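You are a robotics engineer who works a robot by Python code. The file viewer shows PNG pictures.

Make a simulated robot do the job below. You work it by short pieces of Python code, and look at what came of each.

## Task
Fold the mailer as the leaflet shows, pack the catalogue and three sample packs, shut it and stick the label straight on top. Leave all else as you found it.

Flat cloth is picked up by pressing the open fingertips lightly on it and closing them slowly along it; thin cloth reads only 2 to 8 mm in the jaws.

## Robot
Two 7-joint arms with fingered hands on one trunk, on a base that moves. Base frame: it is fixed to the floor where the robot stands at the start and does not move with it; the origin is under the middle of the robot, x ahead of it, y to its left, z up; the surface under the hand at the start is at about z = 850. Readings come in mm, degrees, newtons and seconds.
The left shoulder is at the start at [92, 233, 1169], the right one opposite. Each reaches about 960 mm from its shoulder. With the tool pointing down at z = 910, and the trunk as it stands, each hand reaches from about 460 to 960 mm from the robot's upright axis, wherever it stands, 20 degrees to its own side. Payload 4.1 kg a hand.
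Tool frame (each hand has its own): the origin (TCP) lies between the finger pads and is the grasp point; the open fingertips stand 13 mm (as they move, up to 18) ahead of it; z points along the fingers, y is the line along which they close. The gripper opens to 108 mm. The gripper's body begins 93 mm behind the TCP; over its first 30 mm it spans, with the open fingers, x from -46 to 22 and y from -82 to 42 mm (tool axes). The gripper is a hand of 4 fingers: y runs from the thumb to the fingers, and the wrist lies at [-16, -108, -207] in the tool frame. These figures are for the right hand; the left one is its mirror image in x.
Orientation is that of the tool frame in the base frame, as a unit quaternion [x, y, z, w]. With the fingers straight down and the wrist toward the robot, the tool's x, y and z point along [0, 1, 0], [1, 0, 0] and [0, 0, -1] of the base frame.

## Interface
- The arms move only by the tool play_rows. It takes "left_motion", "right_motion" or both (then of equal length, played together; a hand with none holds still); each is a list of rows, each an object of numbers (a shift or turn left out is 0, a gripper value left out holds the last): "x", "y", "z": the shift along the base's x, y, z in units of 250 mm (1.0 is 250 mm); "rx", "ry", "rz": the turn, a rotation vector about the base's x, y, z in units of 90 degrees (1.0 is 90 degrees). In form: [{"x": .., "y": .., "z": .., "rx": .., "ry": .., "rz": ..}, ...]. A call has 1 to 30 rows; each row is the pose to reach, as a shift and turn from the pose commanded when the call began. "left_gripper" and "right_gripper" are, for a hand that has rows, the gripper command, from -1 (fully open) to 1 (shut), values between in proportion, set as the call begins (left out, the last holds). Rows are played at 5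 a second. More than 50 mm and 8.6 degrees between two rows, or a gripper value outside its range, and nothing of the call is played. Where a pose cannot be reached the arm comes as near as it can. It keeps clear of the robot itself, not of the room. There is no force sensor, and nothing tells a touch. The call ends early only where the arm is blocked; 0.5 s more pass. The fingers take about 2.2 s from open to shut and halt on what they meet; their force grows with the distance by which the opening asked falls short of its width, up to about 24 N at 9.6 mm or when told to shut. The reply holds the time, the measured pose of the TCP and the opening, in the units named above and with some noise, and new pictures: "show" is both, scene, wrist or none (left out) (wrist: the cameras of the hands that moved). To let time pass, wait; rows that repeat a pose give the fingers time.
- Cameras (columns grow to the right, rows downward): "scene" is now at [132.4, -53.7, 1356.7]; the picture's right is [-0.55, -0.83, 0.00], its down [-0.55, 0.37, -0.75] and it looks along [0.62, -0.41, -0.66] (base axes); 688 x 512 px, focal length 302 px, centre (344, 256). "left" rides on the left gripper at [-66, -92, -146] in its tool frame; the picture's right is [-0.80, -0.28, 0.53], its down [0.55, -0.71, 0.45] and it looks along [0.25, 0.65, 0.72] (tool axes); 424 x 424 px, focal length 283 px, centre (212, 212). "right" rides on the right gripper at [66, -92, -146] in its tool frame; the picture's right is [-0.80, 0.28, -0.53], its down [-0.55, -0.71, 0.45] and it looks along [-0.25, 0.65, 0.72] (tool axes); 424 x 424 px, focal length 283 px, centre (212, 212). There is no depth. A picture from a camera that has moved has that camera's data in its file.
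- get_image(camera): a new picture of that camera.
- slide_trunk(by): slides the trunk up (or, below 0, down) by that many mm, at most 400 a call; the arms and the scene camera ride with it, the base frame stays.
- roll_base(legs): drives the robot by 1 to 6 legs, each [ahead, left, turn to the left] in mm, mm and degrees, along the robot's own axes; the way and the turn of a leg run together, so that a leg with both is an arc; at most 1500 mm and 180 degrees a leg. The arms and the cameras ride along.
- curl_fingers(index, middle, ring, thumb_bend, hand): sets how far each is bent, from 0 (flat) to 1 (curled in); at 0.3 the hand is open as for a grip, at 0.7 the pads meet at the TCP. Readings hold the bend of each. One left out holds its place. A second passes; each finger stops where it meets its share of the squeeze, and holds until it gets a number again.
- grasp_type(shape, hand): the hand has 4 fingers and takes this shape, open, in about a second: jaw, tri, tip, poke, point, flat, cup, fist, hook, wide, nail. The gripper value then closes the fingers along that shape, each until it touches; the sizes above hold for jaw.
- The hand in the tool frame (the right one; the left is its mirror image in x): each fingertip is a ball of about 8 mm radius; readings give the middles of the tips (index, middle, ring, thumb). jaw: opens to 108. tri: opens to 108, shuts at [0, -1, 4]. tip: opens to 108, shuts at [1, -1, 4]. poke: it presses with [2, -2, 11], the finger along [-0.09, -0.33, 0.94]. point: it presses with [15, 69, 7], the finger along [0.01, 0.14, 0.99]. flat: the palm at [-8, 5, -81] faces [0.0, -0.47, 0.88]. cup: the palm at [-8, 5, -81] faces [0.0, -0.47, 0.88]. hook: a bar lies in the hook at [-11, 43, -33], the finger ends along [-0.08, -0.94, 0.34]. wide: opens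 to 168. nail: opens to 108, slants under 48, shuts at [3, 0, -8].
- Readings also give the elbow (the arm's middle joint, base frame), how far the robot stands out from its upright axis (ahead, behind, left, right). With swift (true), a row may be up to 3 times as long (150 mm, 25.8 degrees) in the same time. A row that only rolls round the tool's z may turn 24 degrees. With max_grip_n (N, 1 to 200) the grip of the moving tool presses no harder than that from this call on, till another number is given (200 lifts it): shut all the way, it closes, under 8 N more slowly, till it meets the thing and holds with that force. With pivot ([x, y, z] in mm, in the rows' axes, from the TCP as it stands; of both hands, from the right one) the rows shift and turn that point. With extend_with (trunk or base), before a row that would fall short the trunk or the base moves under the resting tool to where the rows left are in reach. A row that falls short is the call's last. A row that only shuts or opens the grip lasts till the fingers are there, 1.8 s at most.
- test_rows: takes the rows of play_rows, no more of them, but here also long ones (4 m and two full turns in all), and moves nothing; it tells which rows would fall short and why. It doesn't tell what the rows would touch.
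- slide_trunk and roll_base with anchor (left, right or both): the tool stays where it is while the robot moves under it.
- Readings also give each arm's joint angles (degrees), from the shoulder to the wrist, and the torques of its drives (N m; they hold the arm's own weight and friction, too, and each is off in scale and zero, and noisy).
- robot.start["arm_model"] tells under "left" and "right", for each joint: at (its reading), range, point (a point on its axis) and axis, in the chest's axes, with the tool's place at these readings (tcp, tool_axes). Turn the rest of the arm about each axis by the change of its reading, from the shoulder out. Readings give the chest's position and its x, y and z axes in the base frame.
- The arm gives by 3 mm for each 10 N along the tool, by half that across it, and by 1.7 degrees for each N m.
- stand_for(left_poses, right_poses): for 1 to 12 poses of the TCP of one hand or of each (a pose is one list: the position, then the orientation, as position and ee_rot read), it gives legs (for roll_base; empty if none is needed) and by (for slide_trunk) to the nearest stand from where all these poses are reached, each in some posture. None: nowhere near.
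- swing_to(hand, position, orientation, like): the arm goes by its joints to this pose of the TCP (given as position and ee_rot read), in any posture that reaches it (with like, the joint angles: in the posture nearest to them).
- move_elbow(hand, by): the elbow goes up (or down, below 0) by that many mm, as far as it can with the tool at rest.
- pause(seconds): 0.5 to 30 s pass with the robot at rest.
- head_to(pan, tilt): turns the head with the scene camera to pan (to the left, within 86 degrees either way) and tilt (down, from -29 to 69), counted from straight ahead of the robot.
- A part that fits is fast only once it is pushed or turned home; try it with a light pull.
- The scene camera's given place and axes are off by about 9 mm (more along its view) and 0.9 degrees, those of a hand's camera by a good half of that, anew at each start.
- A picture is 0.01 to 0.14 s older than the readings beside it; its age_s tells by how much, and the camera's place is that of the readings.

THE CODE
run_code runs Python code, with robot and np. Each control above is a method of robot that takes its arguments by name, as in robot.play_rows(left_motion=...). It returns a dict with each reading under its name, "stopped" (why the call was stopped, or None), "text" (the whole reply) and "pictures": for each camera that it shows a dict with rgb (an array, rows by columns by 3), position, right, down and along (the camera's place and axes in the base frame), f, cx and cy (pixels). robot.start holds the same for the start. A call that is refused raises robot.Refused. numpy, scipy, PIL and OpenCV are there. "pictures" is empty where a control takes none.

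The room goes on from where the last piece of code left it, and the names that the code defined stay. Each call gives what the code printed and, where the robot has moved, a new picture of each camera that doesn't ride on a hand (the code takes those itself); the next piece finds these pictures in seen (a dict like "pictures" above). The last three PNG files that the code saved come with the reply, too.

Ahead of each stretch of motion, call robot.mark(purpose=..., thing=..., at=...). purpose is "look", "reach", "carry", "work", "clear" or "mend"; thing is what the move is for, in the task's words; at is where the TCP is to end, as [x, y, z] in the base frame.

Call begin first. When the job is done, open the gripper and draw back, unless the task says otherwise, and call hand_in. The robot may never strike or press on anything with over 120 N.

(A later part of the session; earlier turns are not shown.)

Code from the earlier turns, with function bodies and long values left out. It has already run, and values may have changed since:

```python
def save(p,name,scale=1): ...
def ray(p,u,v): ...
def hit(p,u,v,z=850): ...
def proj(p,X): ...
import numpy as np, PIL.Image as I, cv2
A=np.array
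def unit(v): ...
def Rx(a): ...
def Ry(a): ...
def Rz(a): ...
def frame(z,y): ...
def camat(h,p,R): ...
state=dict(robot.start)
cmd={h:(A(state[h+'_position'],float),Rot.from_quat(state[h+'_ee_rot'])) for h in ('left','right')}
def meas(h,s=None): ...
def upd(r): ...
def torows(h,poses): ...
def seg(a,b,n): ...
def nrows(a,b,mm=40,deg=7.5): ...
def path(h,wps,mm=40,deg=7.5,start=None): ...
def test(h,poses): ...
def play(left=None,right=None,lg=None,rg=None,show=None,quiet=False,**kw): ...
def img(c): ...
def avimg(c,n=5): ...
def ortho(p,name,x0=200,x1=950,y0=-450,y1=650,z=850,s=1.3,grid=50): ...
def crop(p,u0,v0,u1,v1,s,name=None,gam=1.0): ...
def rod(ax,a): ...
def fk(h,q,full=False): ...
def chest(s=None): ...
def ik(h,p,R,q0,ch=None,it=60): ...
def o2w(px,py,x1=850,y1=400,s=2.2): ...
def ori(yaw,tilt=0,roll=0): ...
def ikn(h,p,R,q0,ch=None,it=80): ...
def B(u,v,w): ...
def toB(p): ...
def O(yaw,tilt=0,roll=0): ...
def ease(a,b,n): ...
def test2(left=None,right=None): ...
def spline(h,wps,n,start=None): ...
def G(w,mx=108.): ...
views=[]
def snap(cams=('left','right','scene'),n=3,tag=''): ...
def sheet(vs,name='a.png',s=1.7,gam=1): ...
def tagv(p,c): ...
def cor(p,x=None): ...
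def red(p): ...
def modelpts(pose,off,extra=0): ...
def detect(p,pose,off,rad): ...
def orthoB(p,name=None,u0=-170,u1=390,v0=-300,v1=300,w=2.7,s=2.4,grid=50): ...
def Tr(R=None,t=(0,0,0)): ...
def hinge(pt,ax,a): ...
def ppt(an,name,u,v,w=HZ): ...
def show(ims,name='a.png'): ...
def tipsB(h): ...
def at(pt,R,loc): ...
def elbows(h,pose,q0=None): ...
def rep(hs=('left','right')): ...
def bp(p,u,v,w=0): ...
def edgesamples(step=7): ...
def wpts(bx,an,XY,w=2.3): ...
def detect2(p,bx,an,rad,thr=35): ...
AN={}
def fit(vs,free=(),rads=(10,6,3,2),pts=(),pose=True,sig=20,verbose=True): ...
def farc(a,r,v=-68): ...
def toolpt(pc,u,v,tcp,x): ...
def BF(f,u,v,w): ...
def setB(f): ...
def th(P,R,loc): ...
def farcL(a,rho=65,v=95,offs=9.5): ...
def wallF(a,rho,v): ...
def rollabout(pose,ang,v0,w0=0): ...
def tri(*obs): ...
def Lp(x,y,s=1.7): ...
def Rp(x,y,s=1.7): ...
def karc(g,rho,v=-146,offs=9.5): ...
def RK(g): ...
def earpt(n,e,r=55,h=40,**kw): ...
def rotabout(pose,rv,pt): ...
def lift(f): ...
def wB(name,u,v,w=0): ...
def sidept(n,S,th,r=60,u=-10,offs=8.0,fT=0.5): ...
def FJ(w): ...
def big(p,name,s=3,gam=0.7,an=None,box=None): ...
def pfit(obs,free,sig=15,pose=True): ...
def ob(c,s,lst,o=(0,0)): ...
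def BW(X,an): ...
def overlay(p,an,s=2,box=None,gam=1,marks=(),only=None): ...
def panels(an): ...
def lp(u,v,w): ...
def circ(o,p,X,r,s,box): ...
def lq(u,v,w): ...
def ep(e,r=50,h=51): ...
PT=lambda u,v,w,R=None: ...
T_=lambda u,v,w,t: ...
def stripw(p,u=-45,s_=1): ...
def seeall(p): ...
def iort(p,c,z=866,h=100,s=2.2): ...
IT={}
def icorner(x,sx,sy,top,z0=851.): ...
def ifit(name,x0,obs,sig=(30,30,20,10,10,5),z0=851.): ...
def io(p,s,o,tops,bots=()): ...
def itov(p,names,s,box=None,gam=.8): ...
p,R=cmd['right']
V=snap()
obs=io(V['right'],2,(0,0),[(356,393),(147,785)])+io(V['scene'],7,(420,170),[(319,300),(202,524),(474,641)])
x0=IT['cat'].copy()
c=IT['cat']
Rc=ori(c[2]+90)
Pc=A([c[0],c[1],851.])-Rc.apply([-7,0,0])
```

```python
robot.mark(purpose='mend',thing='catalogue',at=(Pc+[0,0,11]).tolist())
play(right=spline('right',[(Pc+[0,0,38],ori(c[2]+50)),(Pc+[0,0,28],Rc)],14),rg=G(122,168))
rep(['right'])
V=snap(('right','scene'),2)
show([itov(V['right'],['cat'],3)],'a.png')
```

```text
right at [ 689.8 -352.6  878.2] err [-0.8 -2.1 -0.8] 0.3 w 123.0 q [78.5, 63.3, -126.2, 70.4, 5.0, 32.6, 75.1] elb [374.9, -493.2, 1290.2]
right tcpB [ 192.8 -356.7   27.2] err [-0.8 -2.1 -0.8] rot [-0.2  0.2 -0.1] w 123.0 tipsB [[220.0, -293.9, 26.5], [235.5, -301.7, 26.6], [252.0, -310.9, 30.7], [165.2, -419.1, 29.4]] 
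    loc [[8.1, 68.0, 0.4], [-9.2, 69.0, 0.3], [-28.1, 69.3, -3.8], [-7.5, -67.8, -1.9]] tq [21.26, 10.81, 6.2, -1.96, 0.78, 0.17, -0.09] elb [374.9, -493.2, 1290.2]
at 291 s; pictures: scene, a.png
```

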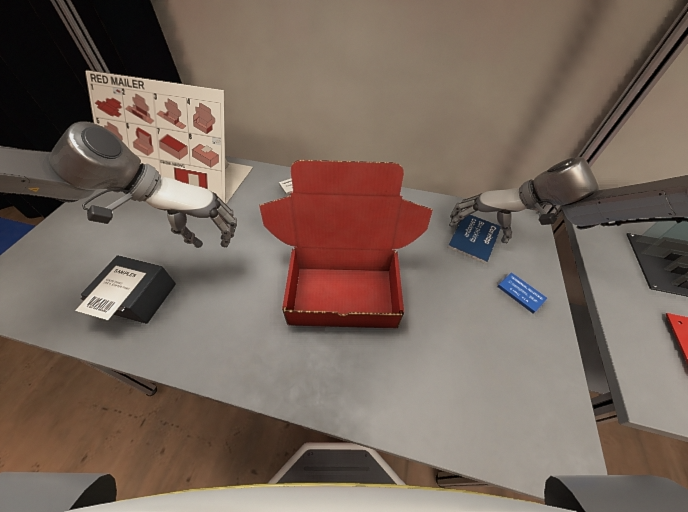

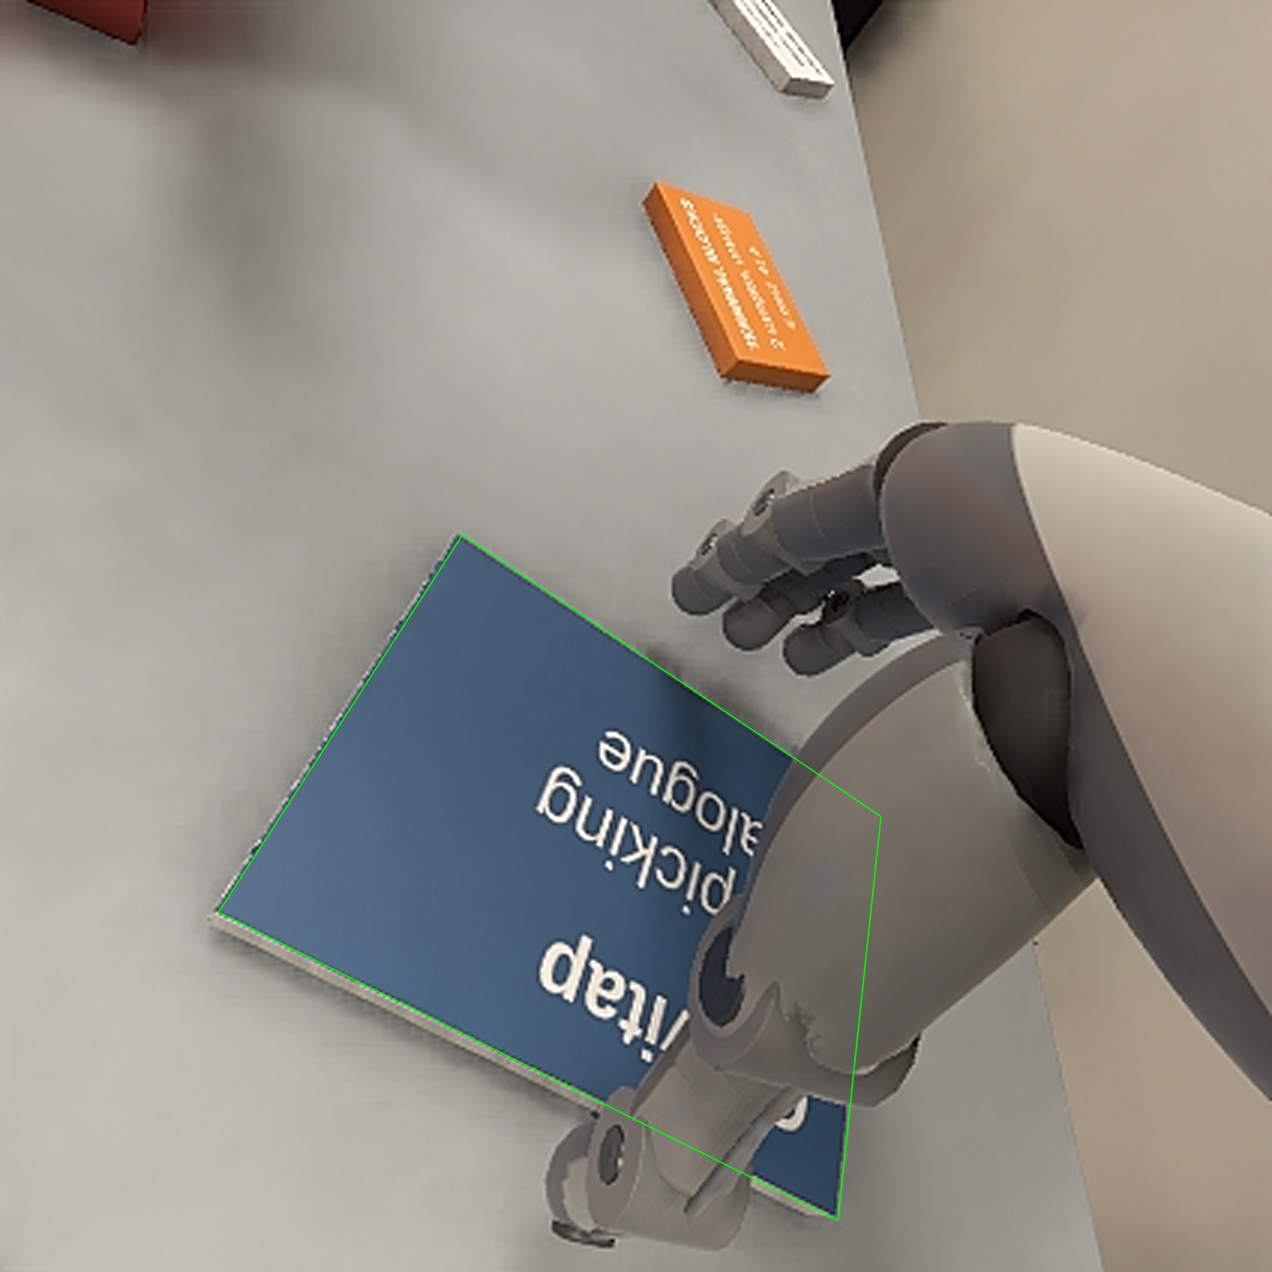

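```python
Rc=ori(c[2]+90,1.0); Pg=Pc+[0.6,1.2,11]
play(right=[(Pg+[0,0,7],Rc),(Pg,Rc)],quiet=True)
rep(['right'])
play(right=[(Pg,Rc)],rg=1,max_grip_n=20)
rep(['right'])
V=snap(('right',),2)
show([itov(V['right'],['cat'],2)],'a.png')
```

```text
right tcpB [ 194.6 -354.7   10.3] err [ 0.3 -1.3 -0.7] rot [0.1 0.2 0. ] w 123.0 tipsB [[221.6, -291.8, 11.1], [237.1, -299.6, 11.2], [253.6, -308.9, 15.2], [167.1, -417.2, 11.0]] 
    loc [[8.1, 68.0, 0.4], [-9.2, 69.0, 0.3], [-28.1, 69.3, -3.8], [-7.5, -67.8, -1.9]] tq [21.74, 12.61, 6.87, -1.87, 0.73, 0.11, -0.03] elb [375.2, -494.4, 1269.8]
right at [ 690.7 -349.8  862.4] err [-0.5 -0.5  0.4] 0.1 w 104.9 q [75.2, 62.2, -123.7, 68.4, 6.6, 33.0, 72.6] elb [375.1, -496.1, 1269.6]
right tcpB [ 193.8 -353.9   11.4] err [-0.5 -0.5  0.4] rot [ 0.1  0.  -0.1] w 104.9 tipsB [[217.6, -296.8, 8.9], [230.5, -309.9, 8.1], [244.8, -319.7, 12.5], [168.6, -413.4, 9.8]] 
    loc [[8.2, 61.3, 3.6], [-9.6, 56.5, 4.3], [-26.9, 55.2, -0.1], [-8.1, -64.1, 0.4]] tq [19.44, 12.27, 5.45, -1.52, 0.55, -0.11, -0.11] elb [375.1, -496.1, 1269.6]
at 294 s; pictures: scene, a.png
```

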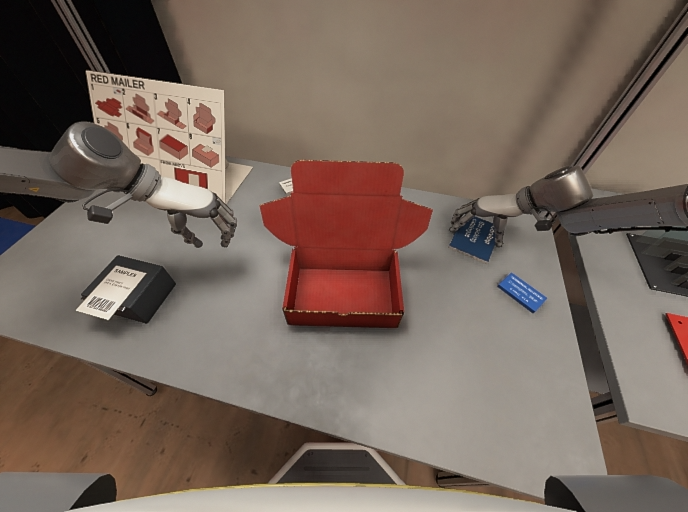

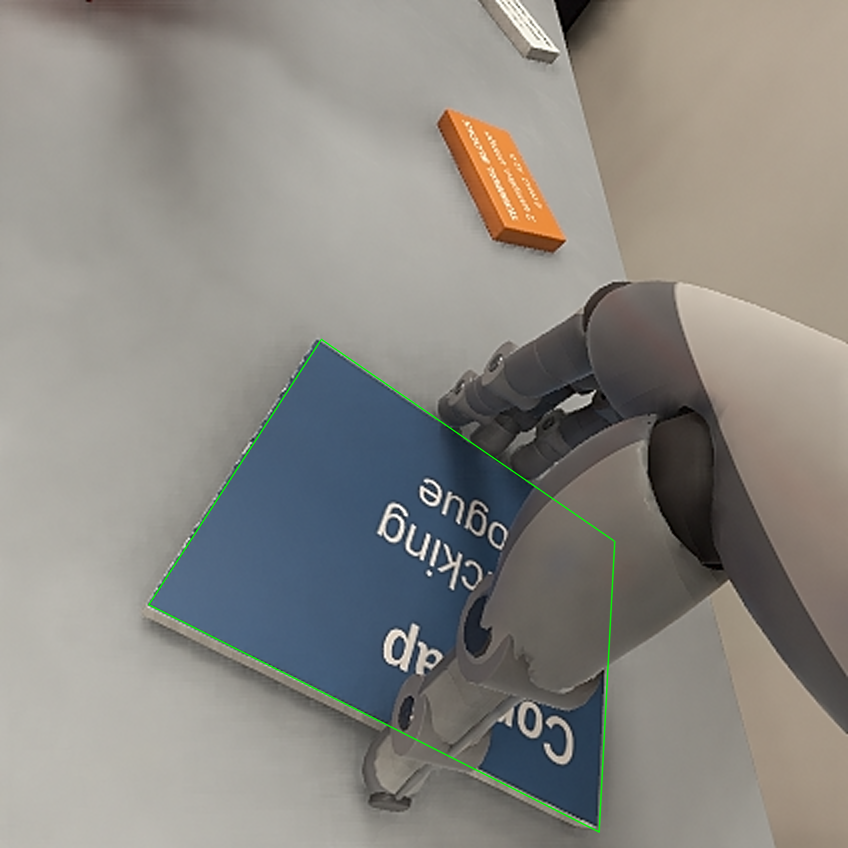

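```python
robot.mark(purpose='carry',thing='catalogue',at=B(-2,7,14).tolist())
play(right=[(Pg+[0,0,d],Rc) for d in (0.5,1,2,4,7,11,16)])
rep(['right'])
V=snap(('right','scene'),2)
show([itov(V['right'],['cat'],2),crop(V['scene'],420,170,540,290,7)],'a.png')
```

```text
right at [ 692.6 -349.3  877.5] err [ 1.4 -0.  -0.5] 0.3 w 37.8 q [77.4, 63.3, -124.8, 69.9, 5.5, 33.2, 74.3] elb [375.7, -496.5, 1281.3]
right tcpB [ 195.7 -353.5   26.5] err [ 1.4 -0.  -0.5] rot [ 0.   0.3 -0.1] w 37.8 tipsB [[205.1, -321.3, 21.0], [221.8, -327.0, 22.7], [240.6, -329.2, 26.2], [187.2, -370.9, 22.9]] 
    loc [[8.0, 32.4, 6.0], [-9.3, 35.9, 4.3], [-26.6, 43.5, 0.9], [-1.4, -19.4, 3.3]] tq [22.06, 11.49, 6.77, -1.85, 0.83, 0.17, -0.01] elb [375.7, -496.5, 1281.3]
at 296 s; pictures: scene, a.png
```

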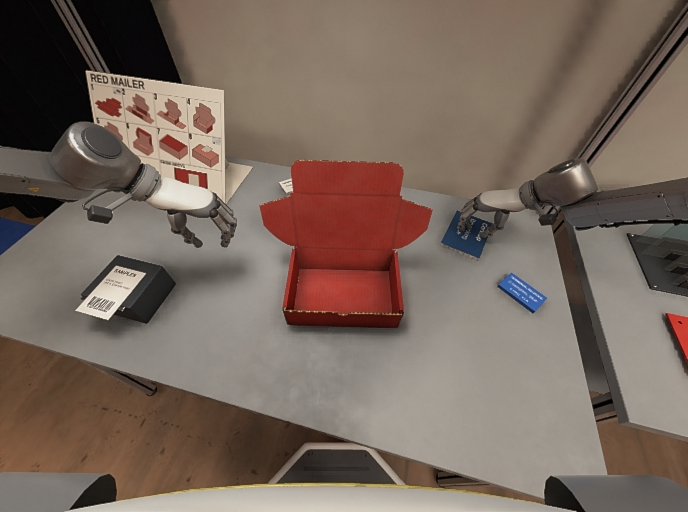

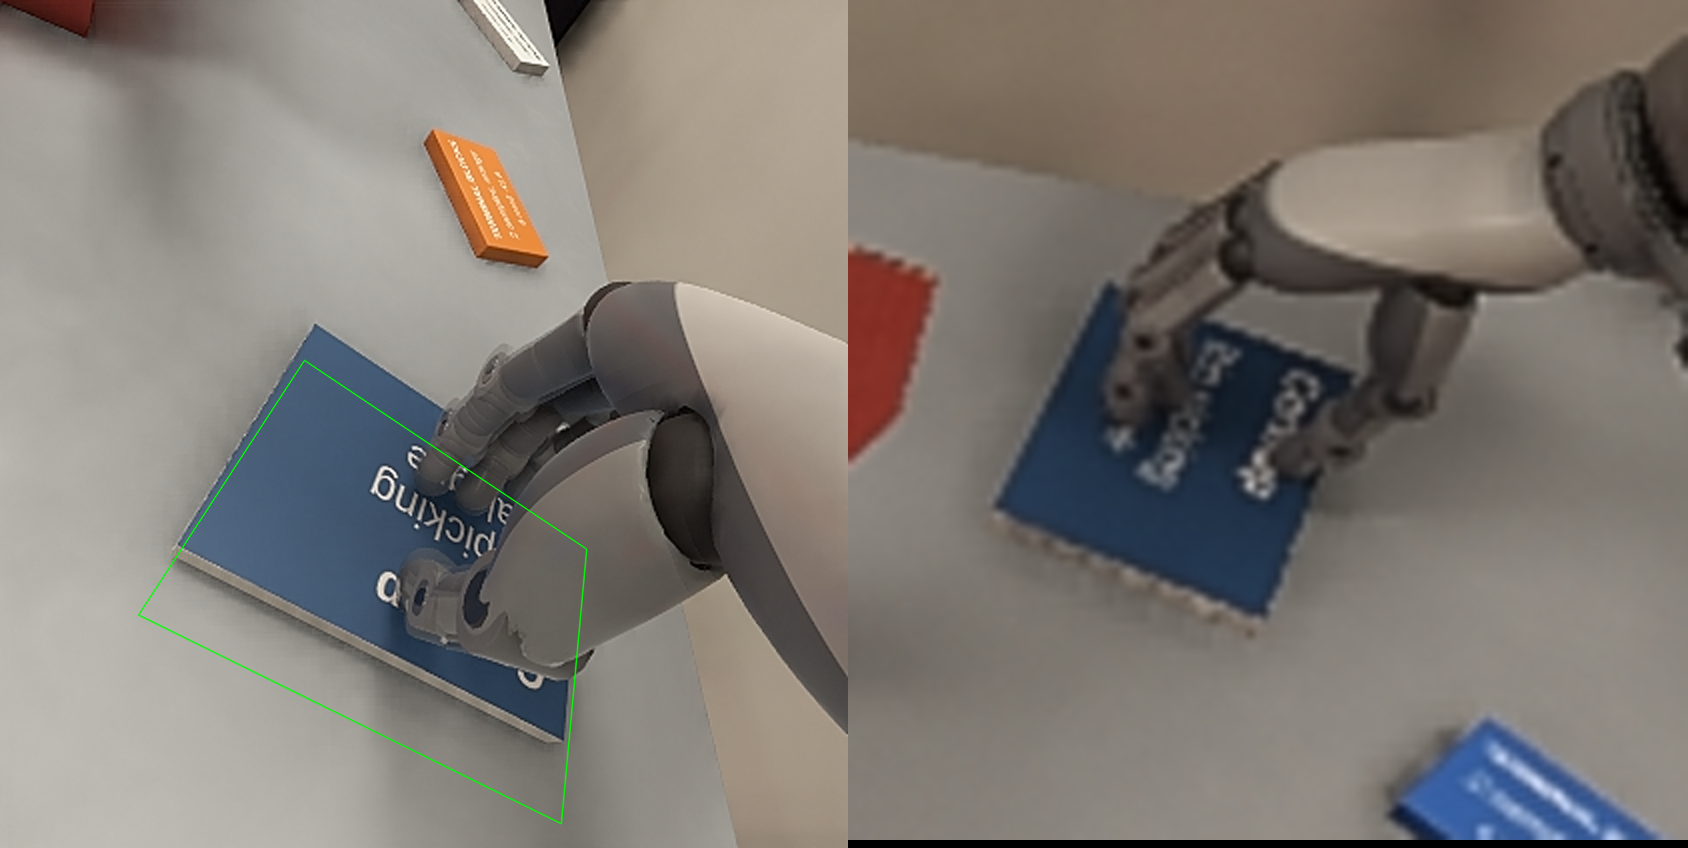

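```python
V=snap(('right','scene','left'),3)
pr=[p for p in views if p['cam']=='right']
for i,p in enumerate(pr[-13:]): print(i-13,np.round(p['tcp'][0]))
old=[p for p in pr if abs(p['tcp'][0][2]-976)<2 and abs(p['tcp'][0][0]-512)<2]
print(len(old))
m=dict(old[0]); m['rgb']=np.mean([np.asarray(p['rgb'],float) for p in old],0).astype('uint8')
show([crop(m,180,180,260,255,12,gam=1),crop(V['right'],75,255,165,330,12,gam=1)],'a.png')
show([crop(V['right'],60,130,330,400,4,gam=.8)],'b.png')
```

```text
-13 [366. -11. 866.]
-12 [ 512. -243.  976.]
-11 [ 512. -243.  976.]
-10 [ 512. -243.  976.]
-9 [ 704. -352.  900.]
-8 [ 711. -351.  846.]
-7 [ 712. -353.  850.]
-6 [ 710. -350.  850.]
-5 [ 709. -353.  885.]
-4 [ 690. -353.  878.]
-3 [ 691. -350.  862.]
-2 [ 693. -349.  878.]
-1 [ 693. -349.  878.]
3
at 298 s; pictures: b.png
```

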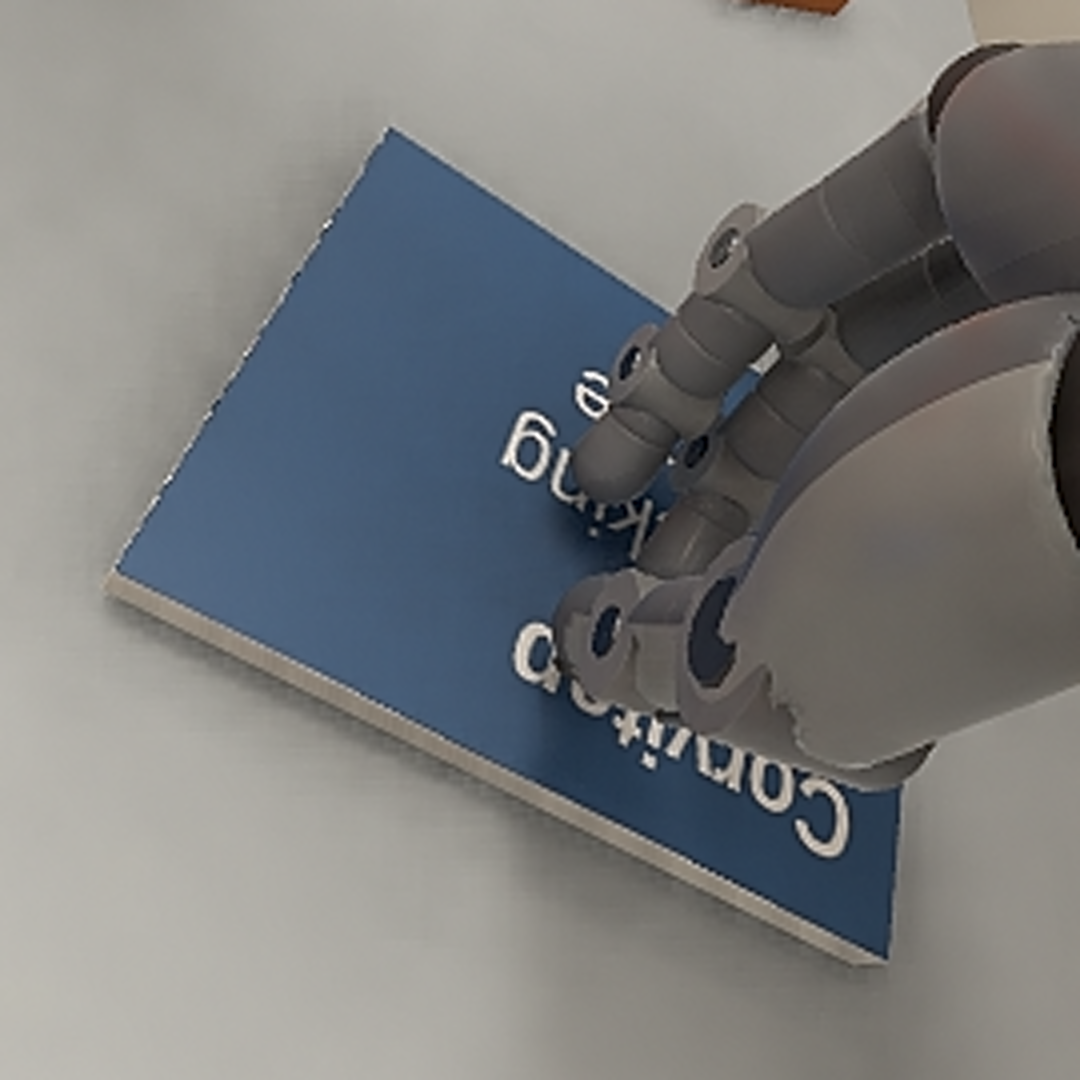

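```python
obs=io(V['right'],4,(60,130),[(390,127),(116,571),(888,960)],[(104,594),(854,965)])
x0=IT['cat'].copy(); x0[:2]+=[12,22]
for z0 in (849,851,853):
    ifit('cat',x0,obs,sig=(30,30,20,5,5,5),z0=z0)
ifit('cat',x0,obs,sig=(30,30,20,5,5,5))
show([crop(m,180,180,260,255,9,gam=1),crop(V['right'],75,255,165,330,9,gam=1)],'c.png')
rep(['right'])
```

```text
cat [704.9, -332.8, -27.5, 147.1, 104.8, 8.9] res [0.4, 0.5, 0.2, 0.6, 0.3]
cat [703.6, -333.5, -27.5, 145.4, 103.7, 8.8] res [0.3, 0.6, 0.2, 0.7, 0.3]
cat [702.2, -334.2, -27.5, 143.8, 102.6, 8.6] res [0.3, 0.6, 0.2, 0.7, 0.3]
cat [703.6, -333.5, -27.5, 145.4, 103.7, 8.8] res [0.3, 0.6, 0.2, 0.7, 0.3]
right tcpB [ 195.7 -353.5   26.5] err [ 1.4 -0.  -0.5] rot [ 0.   0.3 -0.1] w 37.8 tipsB [[205.1, -321.3, 21.0], [221.8, -327.0, 22.7], [240.6, -329.2, 26.2], [187.2, -370.9, 22.9]] 
    loc [[8.0, 32.4, 6.0], [-9.3, 35.9, 4.3], [-26.6, 43.5, 0.9], [-1.4, -19.4, 3.3]] tq [22.06, 11.49, 6.77, -1.85, 0.83, 0.17, -0.01] elb [375.7, -496.5, 1281.3]
at 298 s; pictures: c.png
```

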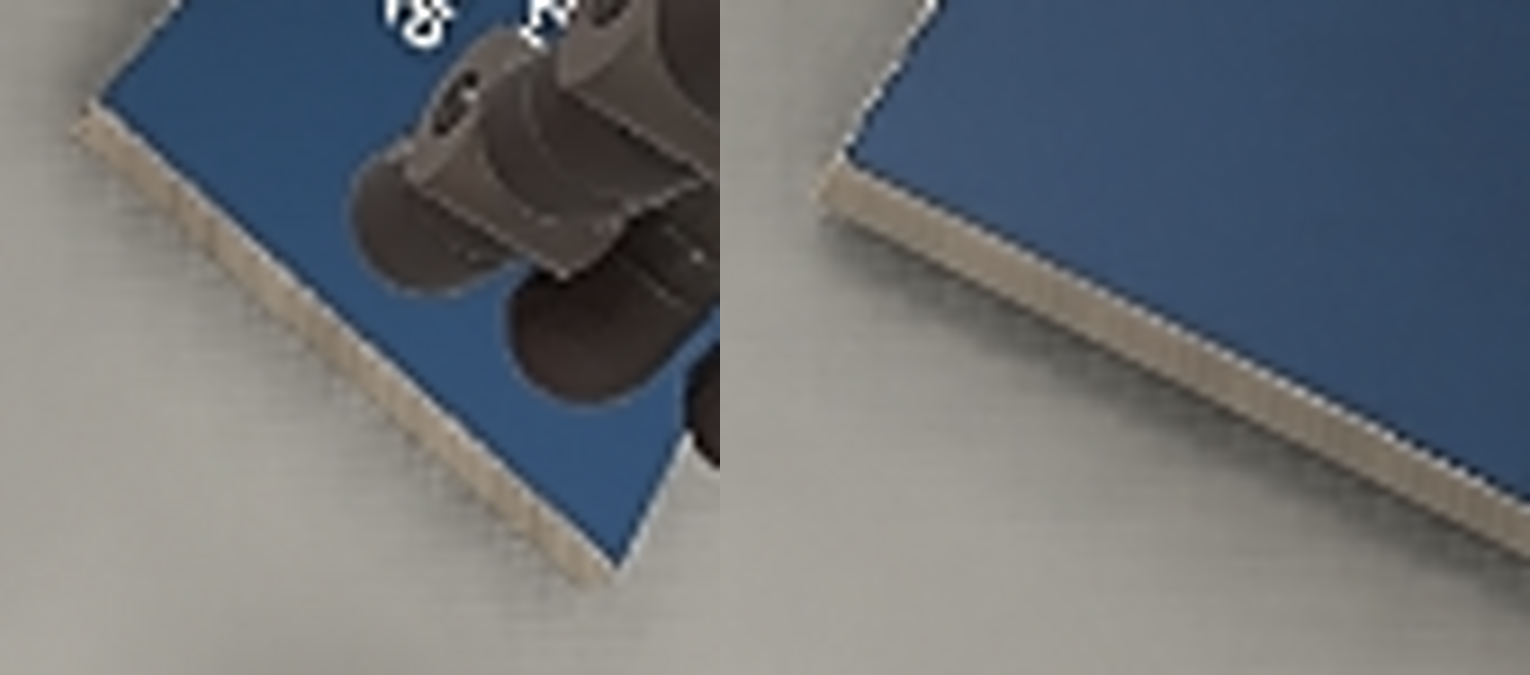

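```python
ifit('cat',x0,obs,sig=(30,30,20,5,5,5),z0=848.7)
robot.mark(purpose='mend',thing='catalogue',at=[float(IT['cat'][0]),float(IT['cat'][1]),859.])
r=robot.grasp_type(shape='tri',hand='right'); upd(r); rep(['right']); print(state['right_bend'])
V=snap(('right',),2); show([itov(V['right'],[],2)],'a.png')
```

```text
cat [705.1, -332.7, -27.5, 147.3, 105.0, 9.0] res [0.4, 0.5, 0.2, 0.6, 0.3]
right tcpB [ 195.8 -353.7   26.4] err [ 1.5 -0.2 -0.6] rot [ 0.   0.3 -0.1] w 101.4 tipsB [[217.1, -297.5, 22.8], [232.3, -307.9, 22.0], [212.9, -375.5, 82.2], [172.7, -407.1, 23.9]] 
    loc [[9.8, 59.2, 4.6], [-8.6, 57.8, 5.3], [-25.5, -9.4, -56.1], [-6.9, -57.9, 1.6]] tq [21.52, 12.06, 6.57, -1.73, 0.78, 0.09, -0.01] elb [375.7, -496.5, 1281.3]
[0.32, 0.32, 0.93, 0.34]
at 299 s; pictures: scene, a.png
```

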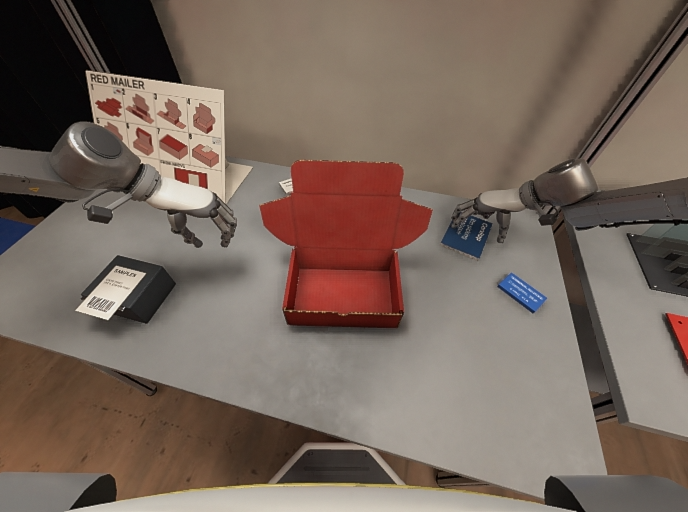

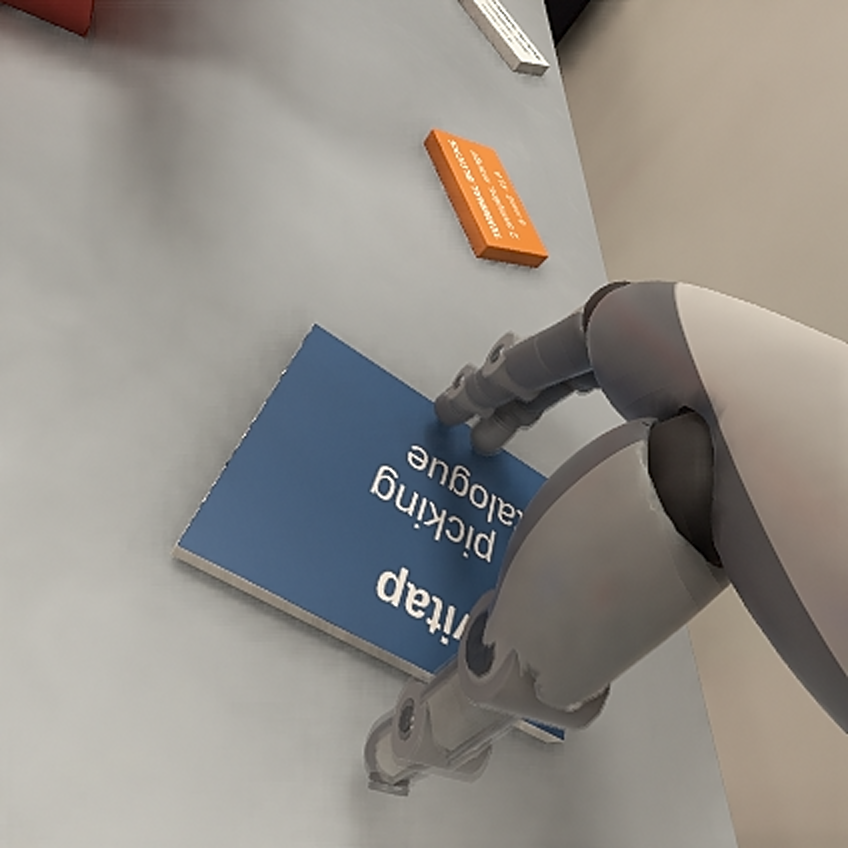

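```python
r=robot.curl_fingers(index=0.265,middle=0.265,thumb_bend=0.265,hand='right'); upd(r)
c=IT['cat']; Rc=ori(c[2]+90,1.0)
Pg=A([c[0],c[1],851.])-Rc.apply([-6,0,0])
play(right=[(Pg+[-5,-8,23],Rc),(Pg+[0,0,18],Rc),(Pg+[0,0,12],Rc)],quiet=True)
rep(['right']); print(state['right_bend'])
print([ (Rc.inv().apply(B(*t)-A([c[0],c[1],851.]))).round(1).tolist() for t in tipsB('right')])
V=snap(('right',),2); show([itov(V['right'],[],2)],'a.png')
```

```text
right tcpB [ 203.9 -335.8   10.6] err [ 0.7 -1.6 -1.4] rot [-0.1  0.4 -0.2] w 116.3 tipsB [[227.5, -273.9, 9.1], [245.8, -280.1, 8.7], [223.9, -356.5, 70.0], [179.9, -396.6, 8.6]] 
    loc [[9.0, 65.6, 2.4], [-10.1, 68.9, 2.8], [-27.1, -7.8, -59.7], [-8.1, -64.9, 1.1]] tq [21.85, 11.85, 6.8, -2.17, 0.78, 0.07, -0.11] elb [389.9, -480.8, 1268.6]
[0.27, 0.26, 0.95, 0.31]
[[13.5, 64.7, -8.0], [-5.6, 68.0, -7.5], [-22.7, -8.5, -70.2], [-3.2, -65.8, -9.8]]
at 303 s; pictures: scene, a.png
```

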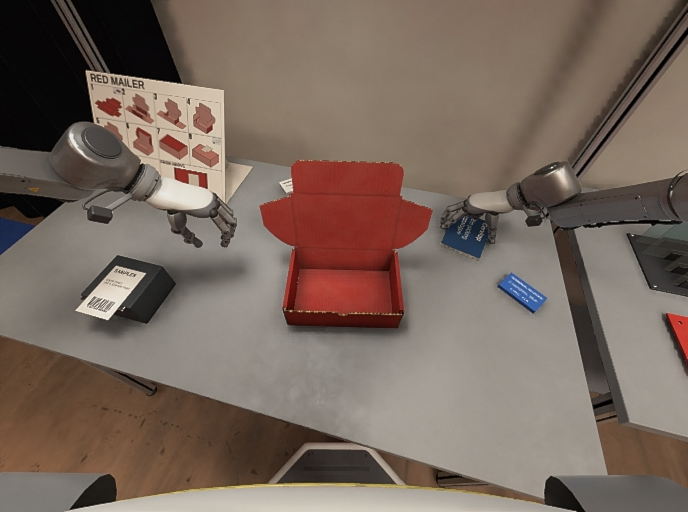

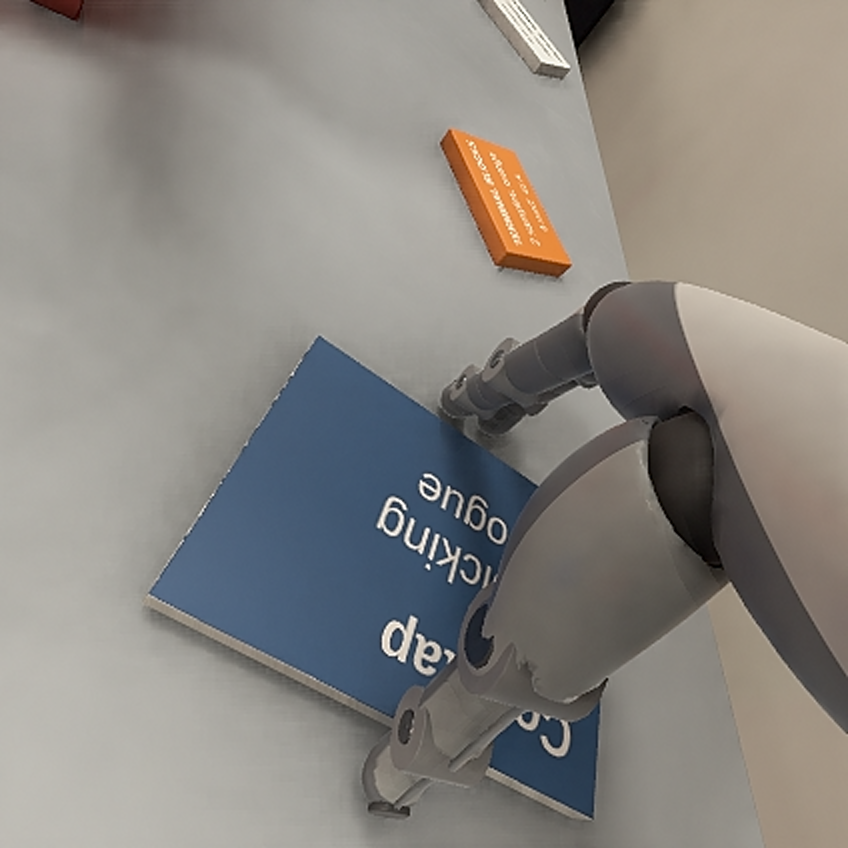

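```python
Rc=ori(c[2]+90,1.3); P2=Pg+[0,0,9.2]
play(right=[(P2,Rc)],quiet=True); rep(['right'])
play(right=[(P2,Rc)]*4,rg=1,max_grip_n=12,quiet=True); rep(['right']); print(state['right_bend'])
V=snap(('right',),2); show([itov(V['right'],[],2)],'a.png')
```

```text
right tcpB [ 203.7 -335.9    9.5] err [ 0.5 -1.7  0.3] rot [-0.2 -0.1  0. ] w 116.3 tipsB [[227.1, -273.9, 8.5], [246.4, -279.1, 8.5], [223.1, -356.7, 69.1], [180.0, -396.8, 7.0]] 
    loc [[9.0, 65.6, 2.4], [-10.5, 70.2, 2.5], [-27.1, -7.8, -59.7], [-8.1, -64.9, 1.1]] tq [20.96, 10.66, 6.02, -1.81, 0.57, 0.03, -0.07] elb [387.5, -479.8, 1264.7]
right tcpB [ 205.2 -334.9    9.3] err [ 2.  -0.7  0.1] rot [-0.1 -0.4 -0.2] w 99.6 tipsB [[225.3, -278.5, 7.4], [241.5, -287.0, 7.0], [224.2, -356.4, 73.9], [183.7, -388.5, 5.9]] 
    loc [[9.5, 59.1, 3.3], [-8.8, 59.4, 3.8], [-27.4, -8.2, -64.6], [-6.8, -57.4, 2.1]] tq [19.1, 10.89, 5.29, -0.46, 0.46, -0.02, -0.05] elb [387.5, -479.8, 1264.7]
[0.32, 0.32, 0.99, 0.37]
at 305 s; pictures: scene, a.png
```

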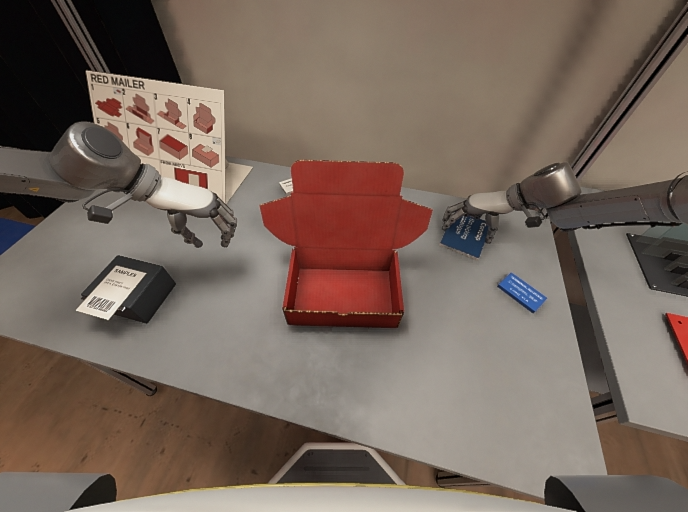

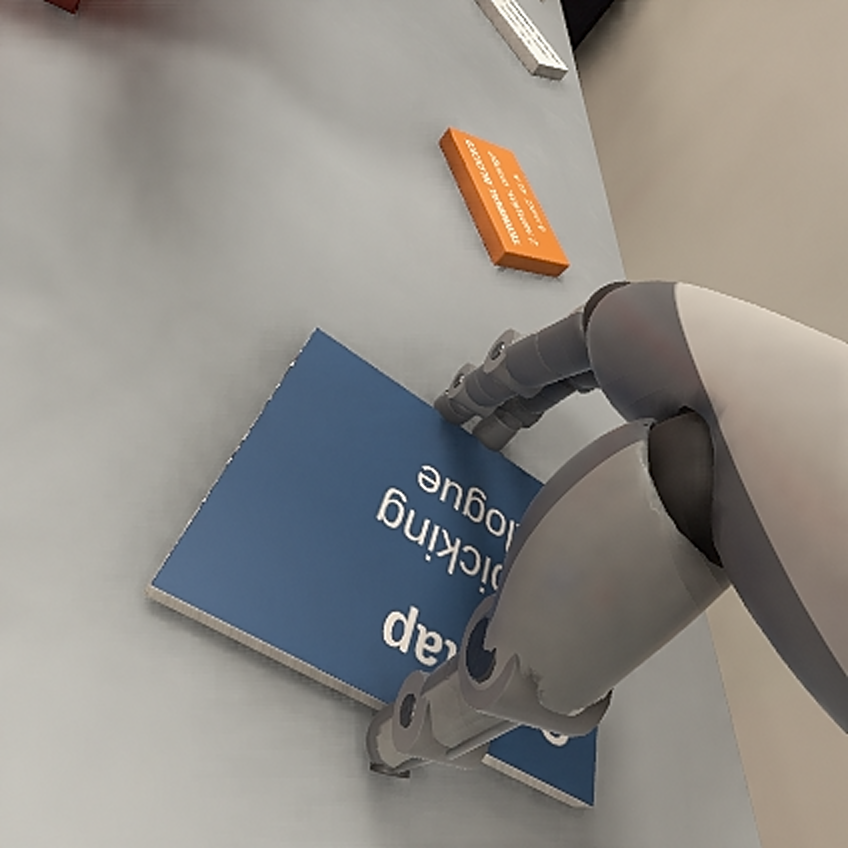

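```python
robot.mark(purpose='carry',thing='catalogue',at=B(-2,7,14).tolist())
play(right=[(P2+[0,0,d],Rc) for d in (1.5,4,8,13,19)],quiet=True)
rep(['right'])
V=snap(('right','scene'),2)
show([itov(V['right'],['cat'],2),crop(V['scene'],420,170,540,290,7)],'a.png')
```

```text
right tcpB [ 203.5 -336.1   28.3] err [ 0.3 -1.9  0.1] rot [-0.3 -0.1 -0.2] w 100.3 tipsB [[223.5, -279.6, 26.1], [239.8, -288.1, 25.7], [225.2, -354.1, 98.8], [182.0, -389.7, 25.1]] 
    loc [[9.5, 59.1, 3.3], [-8.8, 59.4, 3.8], [-27.9, -4.0, -70.5], [-6.8, -57.4, 2.1]] tq [22.47, 10.78, 7.28, -2.43, 0.93, 0.21, -0.03] elb [381.8, -485.1, 1280.1]
at 306 s; pictures: scene, a.png
```

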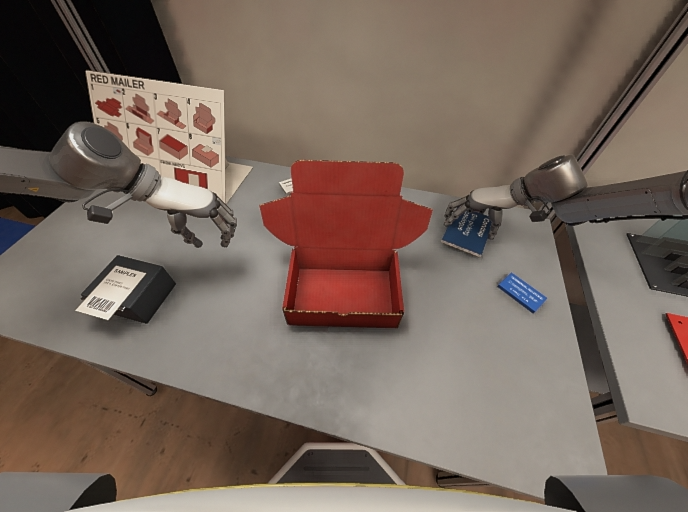

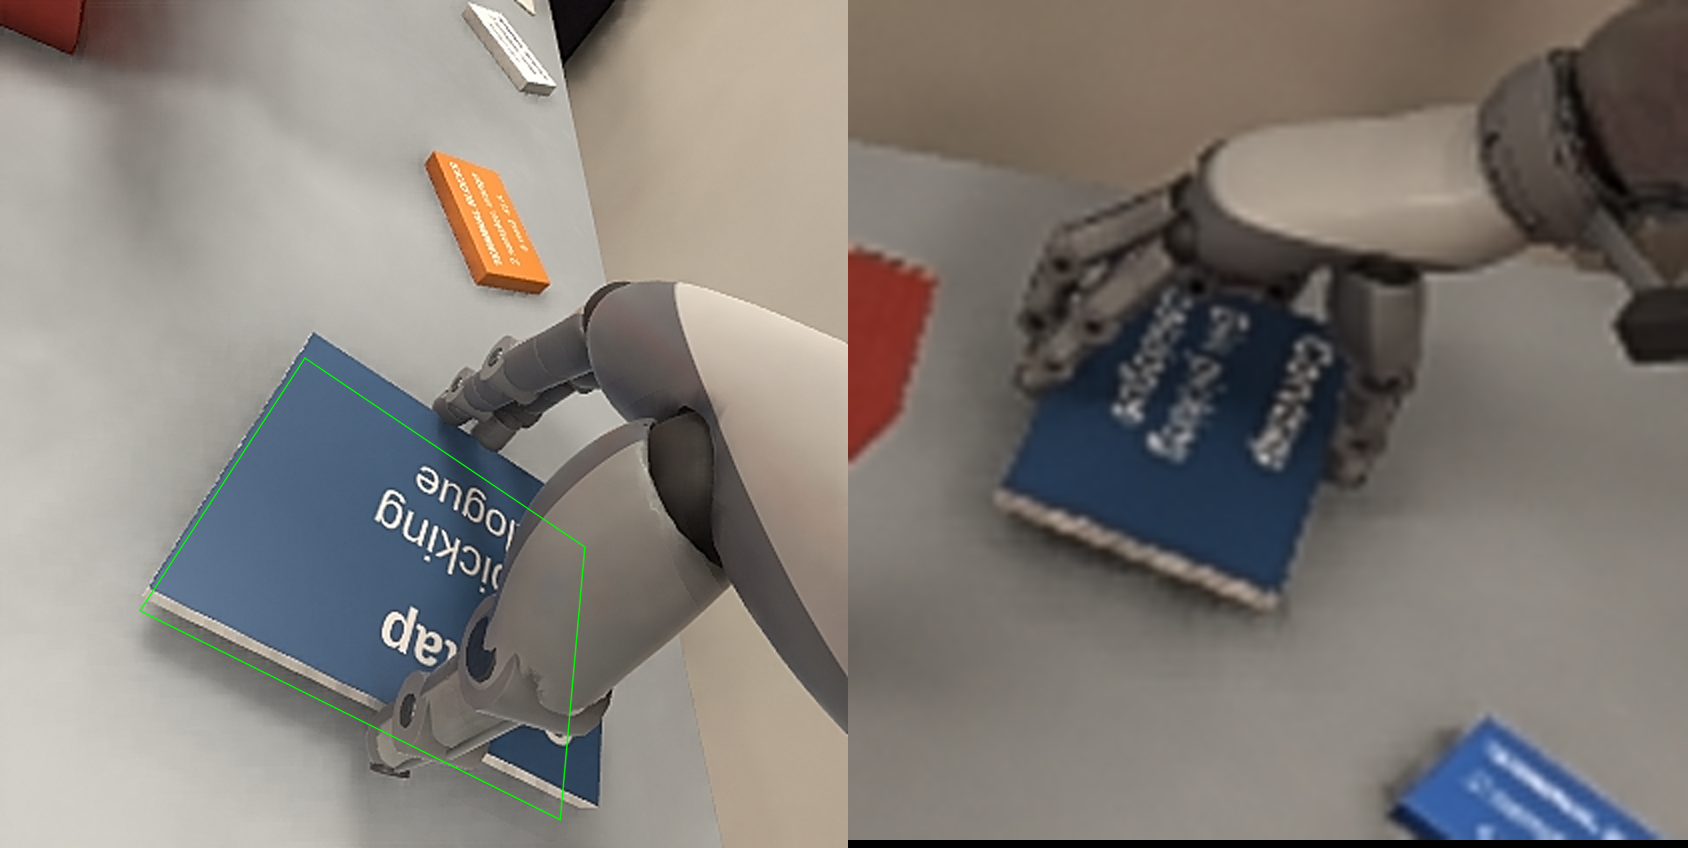

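```python
wps=[(B(130,-332,62),O(48,1.3)),(B(25,-285,104),O(20,1.3)),(B(-14,-190,116),O(3,1.3)),(B(-12,-70,114),O(0,1.3)),(B(-6,6,102),O(0,1.3))]
P=spline('right',wps,24)
print(test('right',P)[:200])
play(right=P)
rep(['right'])
V=snap()
show([overlay(V['right'],AN,2,gam=.7),overlay(V['left'],AN,2,gam=.7)],'a.png')
```

```text
every row is in reach
right fingertips at the last pose, as now bent (base frame): [[543.0, 17.0, 950.0], [544.0, -2.0, 950.0], [479.0, -22.0, 1023.0], [428.0, -2.0, 949.0]]
right at [ 477.4 -184.3  966.3] err [  -7.2 -190.9   13.3] 3.3 w 100.2 q [104.7, 60.0, -146.6, 144.2, 6.1, -61.6, 137.8] elb [389.0, -444.9, 1414.0]
right tcpB [ -16.6 -184.7  115.3] err [ -10.6 -190.7   13.3] rot [0.2 0.2 3.3] w 100.2 tipsB [[41.9, -171.8, 113.1], [43.3, -190.1, 112.6], [-20.3, -213.1, 185.6], [-73.4, -194.8, 112.1]] 
    loc [[9.5, 59.1, 3.3], [-8.8, 59.4, 3.8], [-27.9, -4.0, -70.5], [-6.8, -57.4, 2.1]] tq [17.28, 4.04, 5.61, 3.07, -1.0, -0.63, -0.06] elb [389.0, -444.9, 1414.0]
at 310 s; pictures: scene, a.png
```

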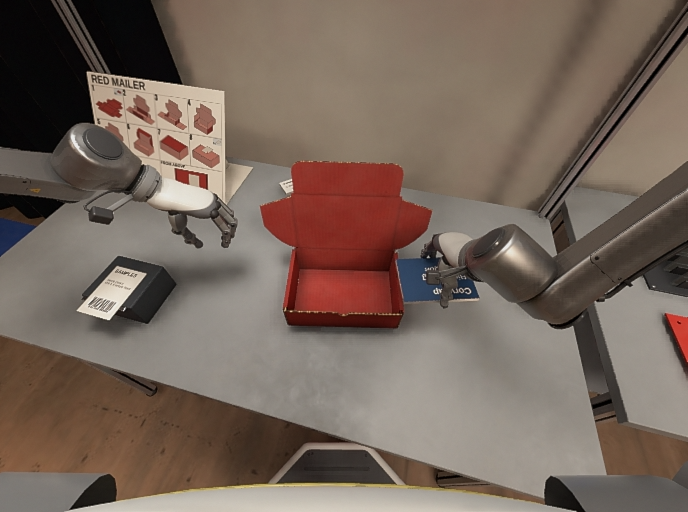

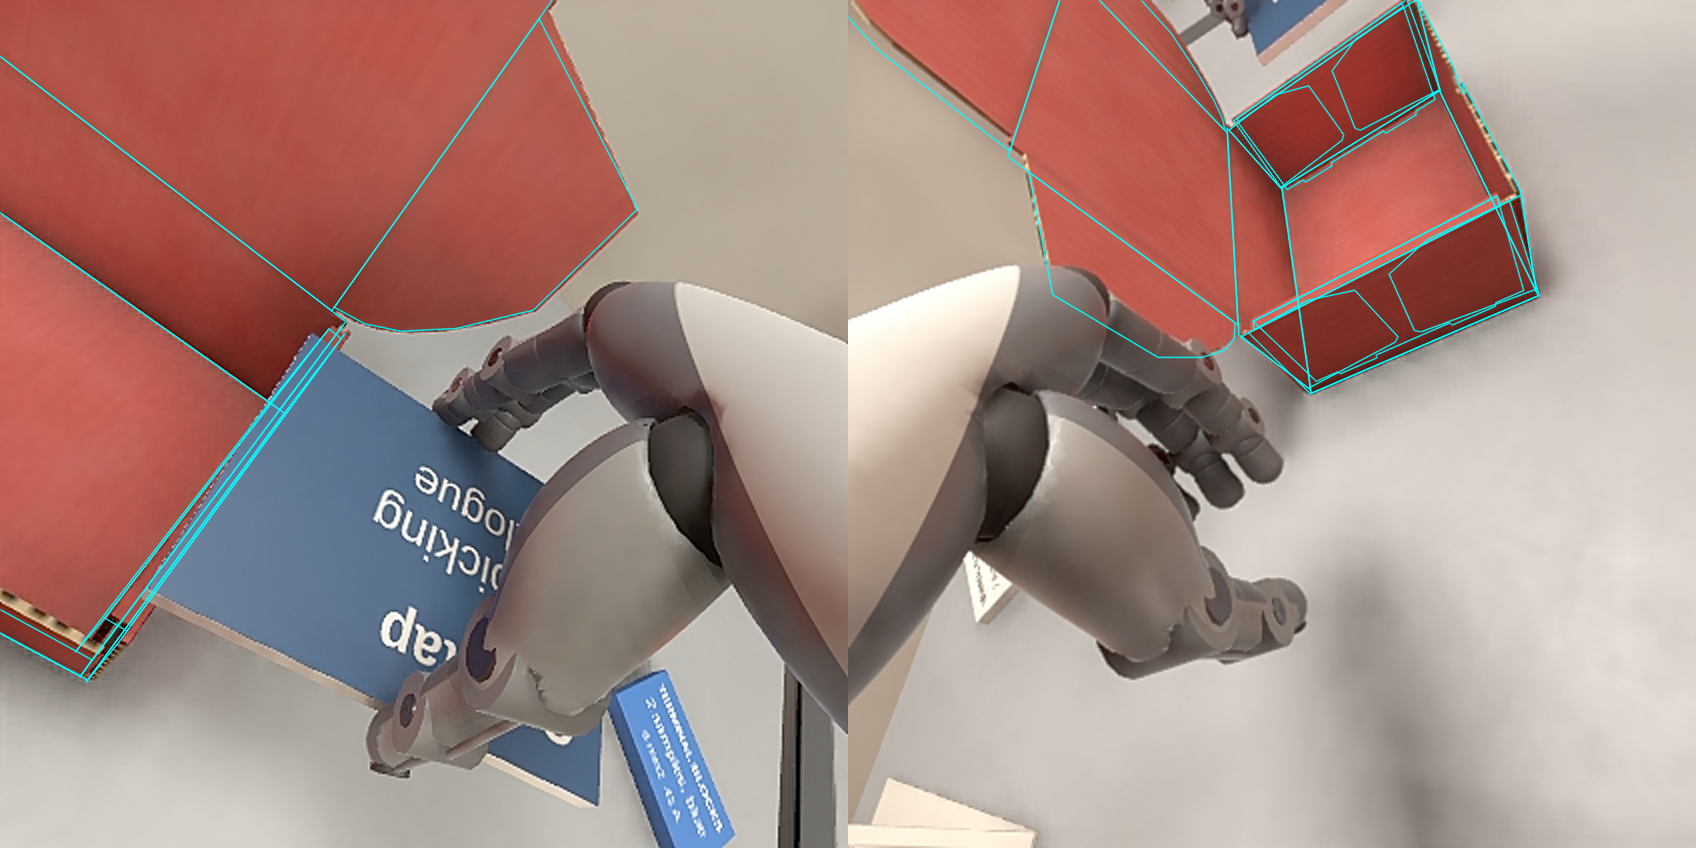

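```python
print(state['text'][:700])
for i,(p,R) in enumerate(P): 
    if i>11: print(i+1,toB(p).round(1))
cmd['right']=meas('right')
P=spline('right',[(B(-8,-110,108),O(1,1.3)),(B(-6,-40,104),O(0,1.3)),(B(-6,6,100),O(0,1.3))],8)
print(test('right',P)[:300])
```

```text
t: 310.0
left_position: [524.0, 280.1, 992.8]
left_ee_rot: [0.99, 0.138, -0.001, -0.002]
left_gripper_width: 35.4
left_shape: jaw
left_bend: [0.56, 0.57, 0.56, 0.56]
left_fingertips: [[-8.4, 24.7, 4.7], [9.3, 25.7, 4.8], [27.8, 25.5, 0.5], [1.8, -26.4, 3.9]]
left_joint angles: [90.1, 78.9, -120.0, 103.6, -30.8, 30.8, 98.2]
left_joint torques: [26.59, 3.48, 7.21, 2.62, 0.73, 0.01, -0.27]
left_elbow: [269.6, 549.6, 1367.7]
right_position: [477.4, -184.3, 966.3]
right_ee_rot: [0.68, 0.733, 0.008, 0.005]
right_gripper_width: 100.2
right_shape: tri
right_bend: [0.32, 0.32, 1.0, 0.37]
right_fingertips: [[9.5, 59.1, 3.3], [-8.8, 59.4, 3.8], [-27.9, -4.0, -70.5], [-6.8, -57.4, 2.1]]
right_joint angl
13 [  -5.1 -227.2  113.3]
14 [ -12.1 -200.6  115.4]
15 [ -16.  -174.2  116.7]
16 [ -17.1 -148.7  117.4]
17 [ -16.5 -124.4  117.4]
18 [ -14.9 -101.2  116.5]
19 [-12.9 -79.4 114.9]
20 [-11.  -59.1 112.7]
21 [ -9.5 -40.3 110. ]
22 [ -8.1 -23.1 107.2]
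23 [ -7.   -7.7 104.5]
24 [ -6.   6. 102.]
every row is in reach
right fingertips at the last pose, as now bent (base frame): [[547.0, 20.0, 948.0], [547.0, 1.0, 948.0], [482.0, -19.0, 1022.0], [431.0, 1.0, 947.0]]
at 310 s; pictures: scene
```

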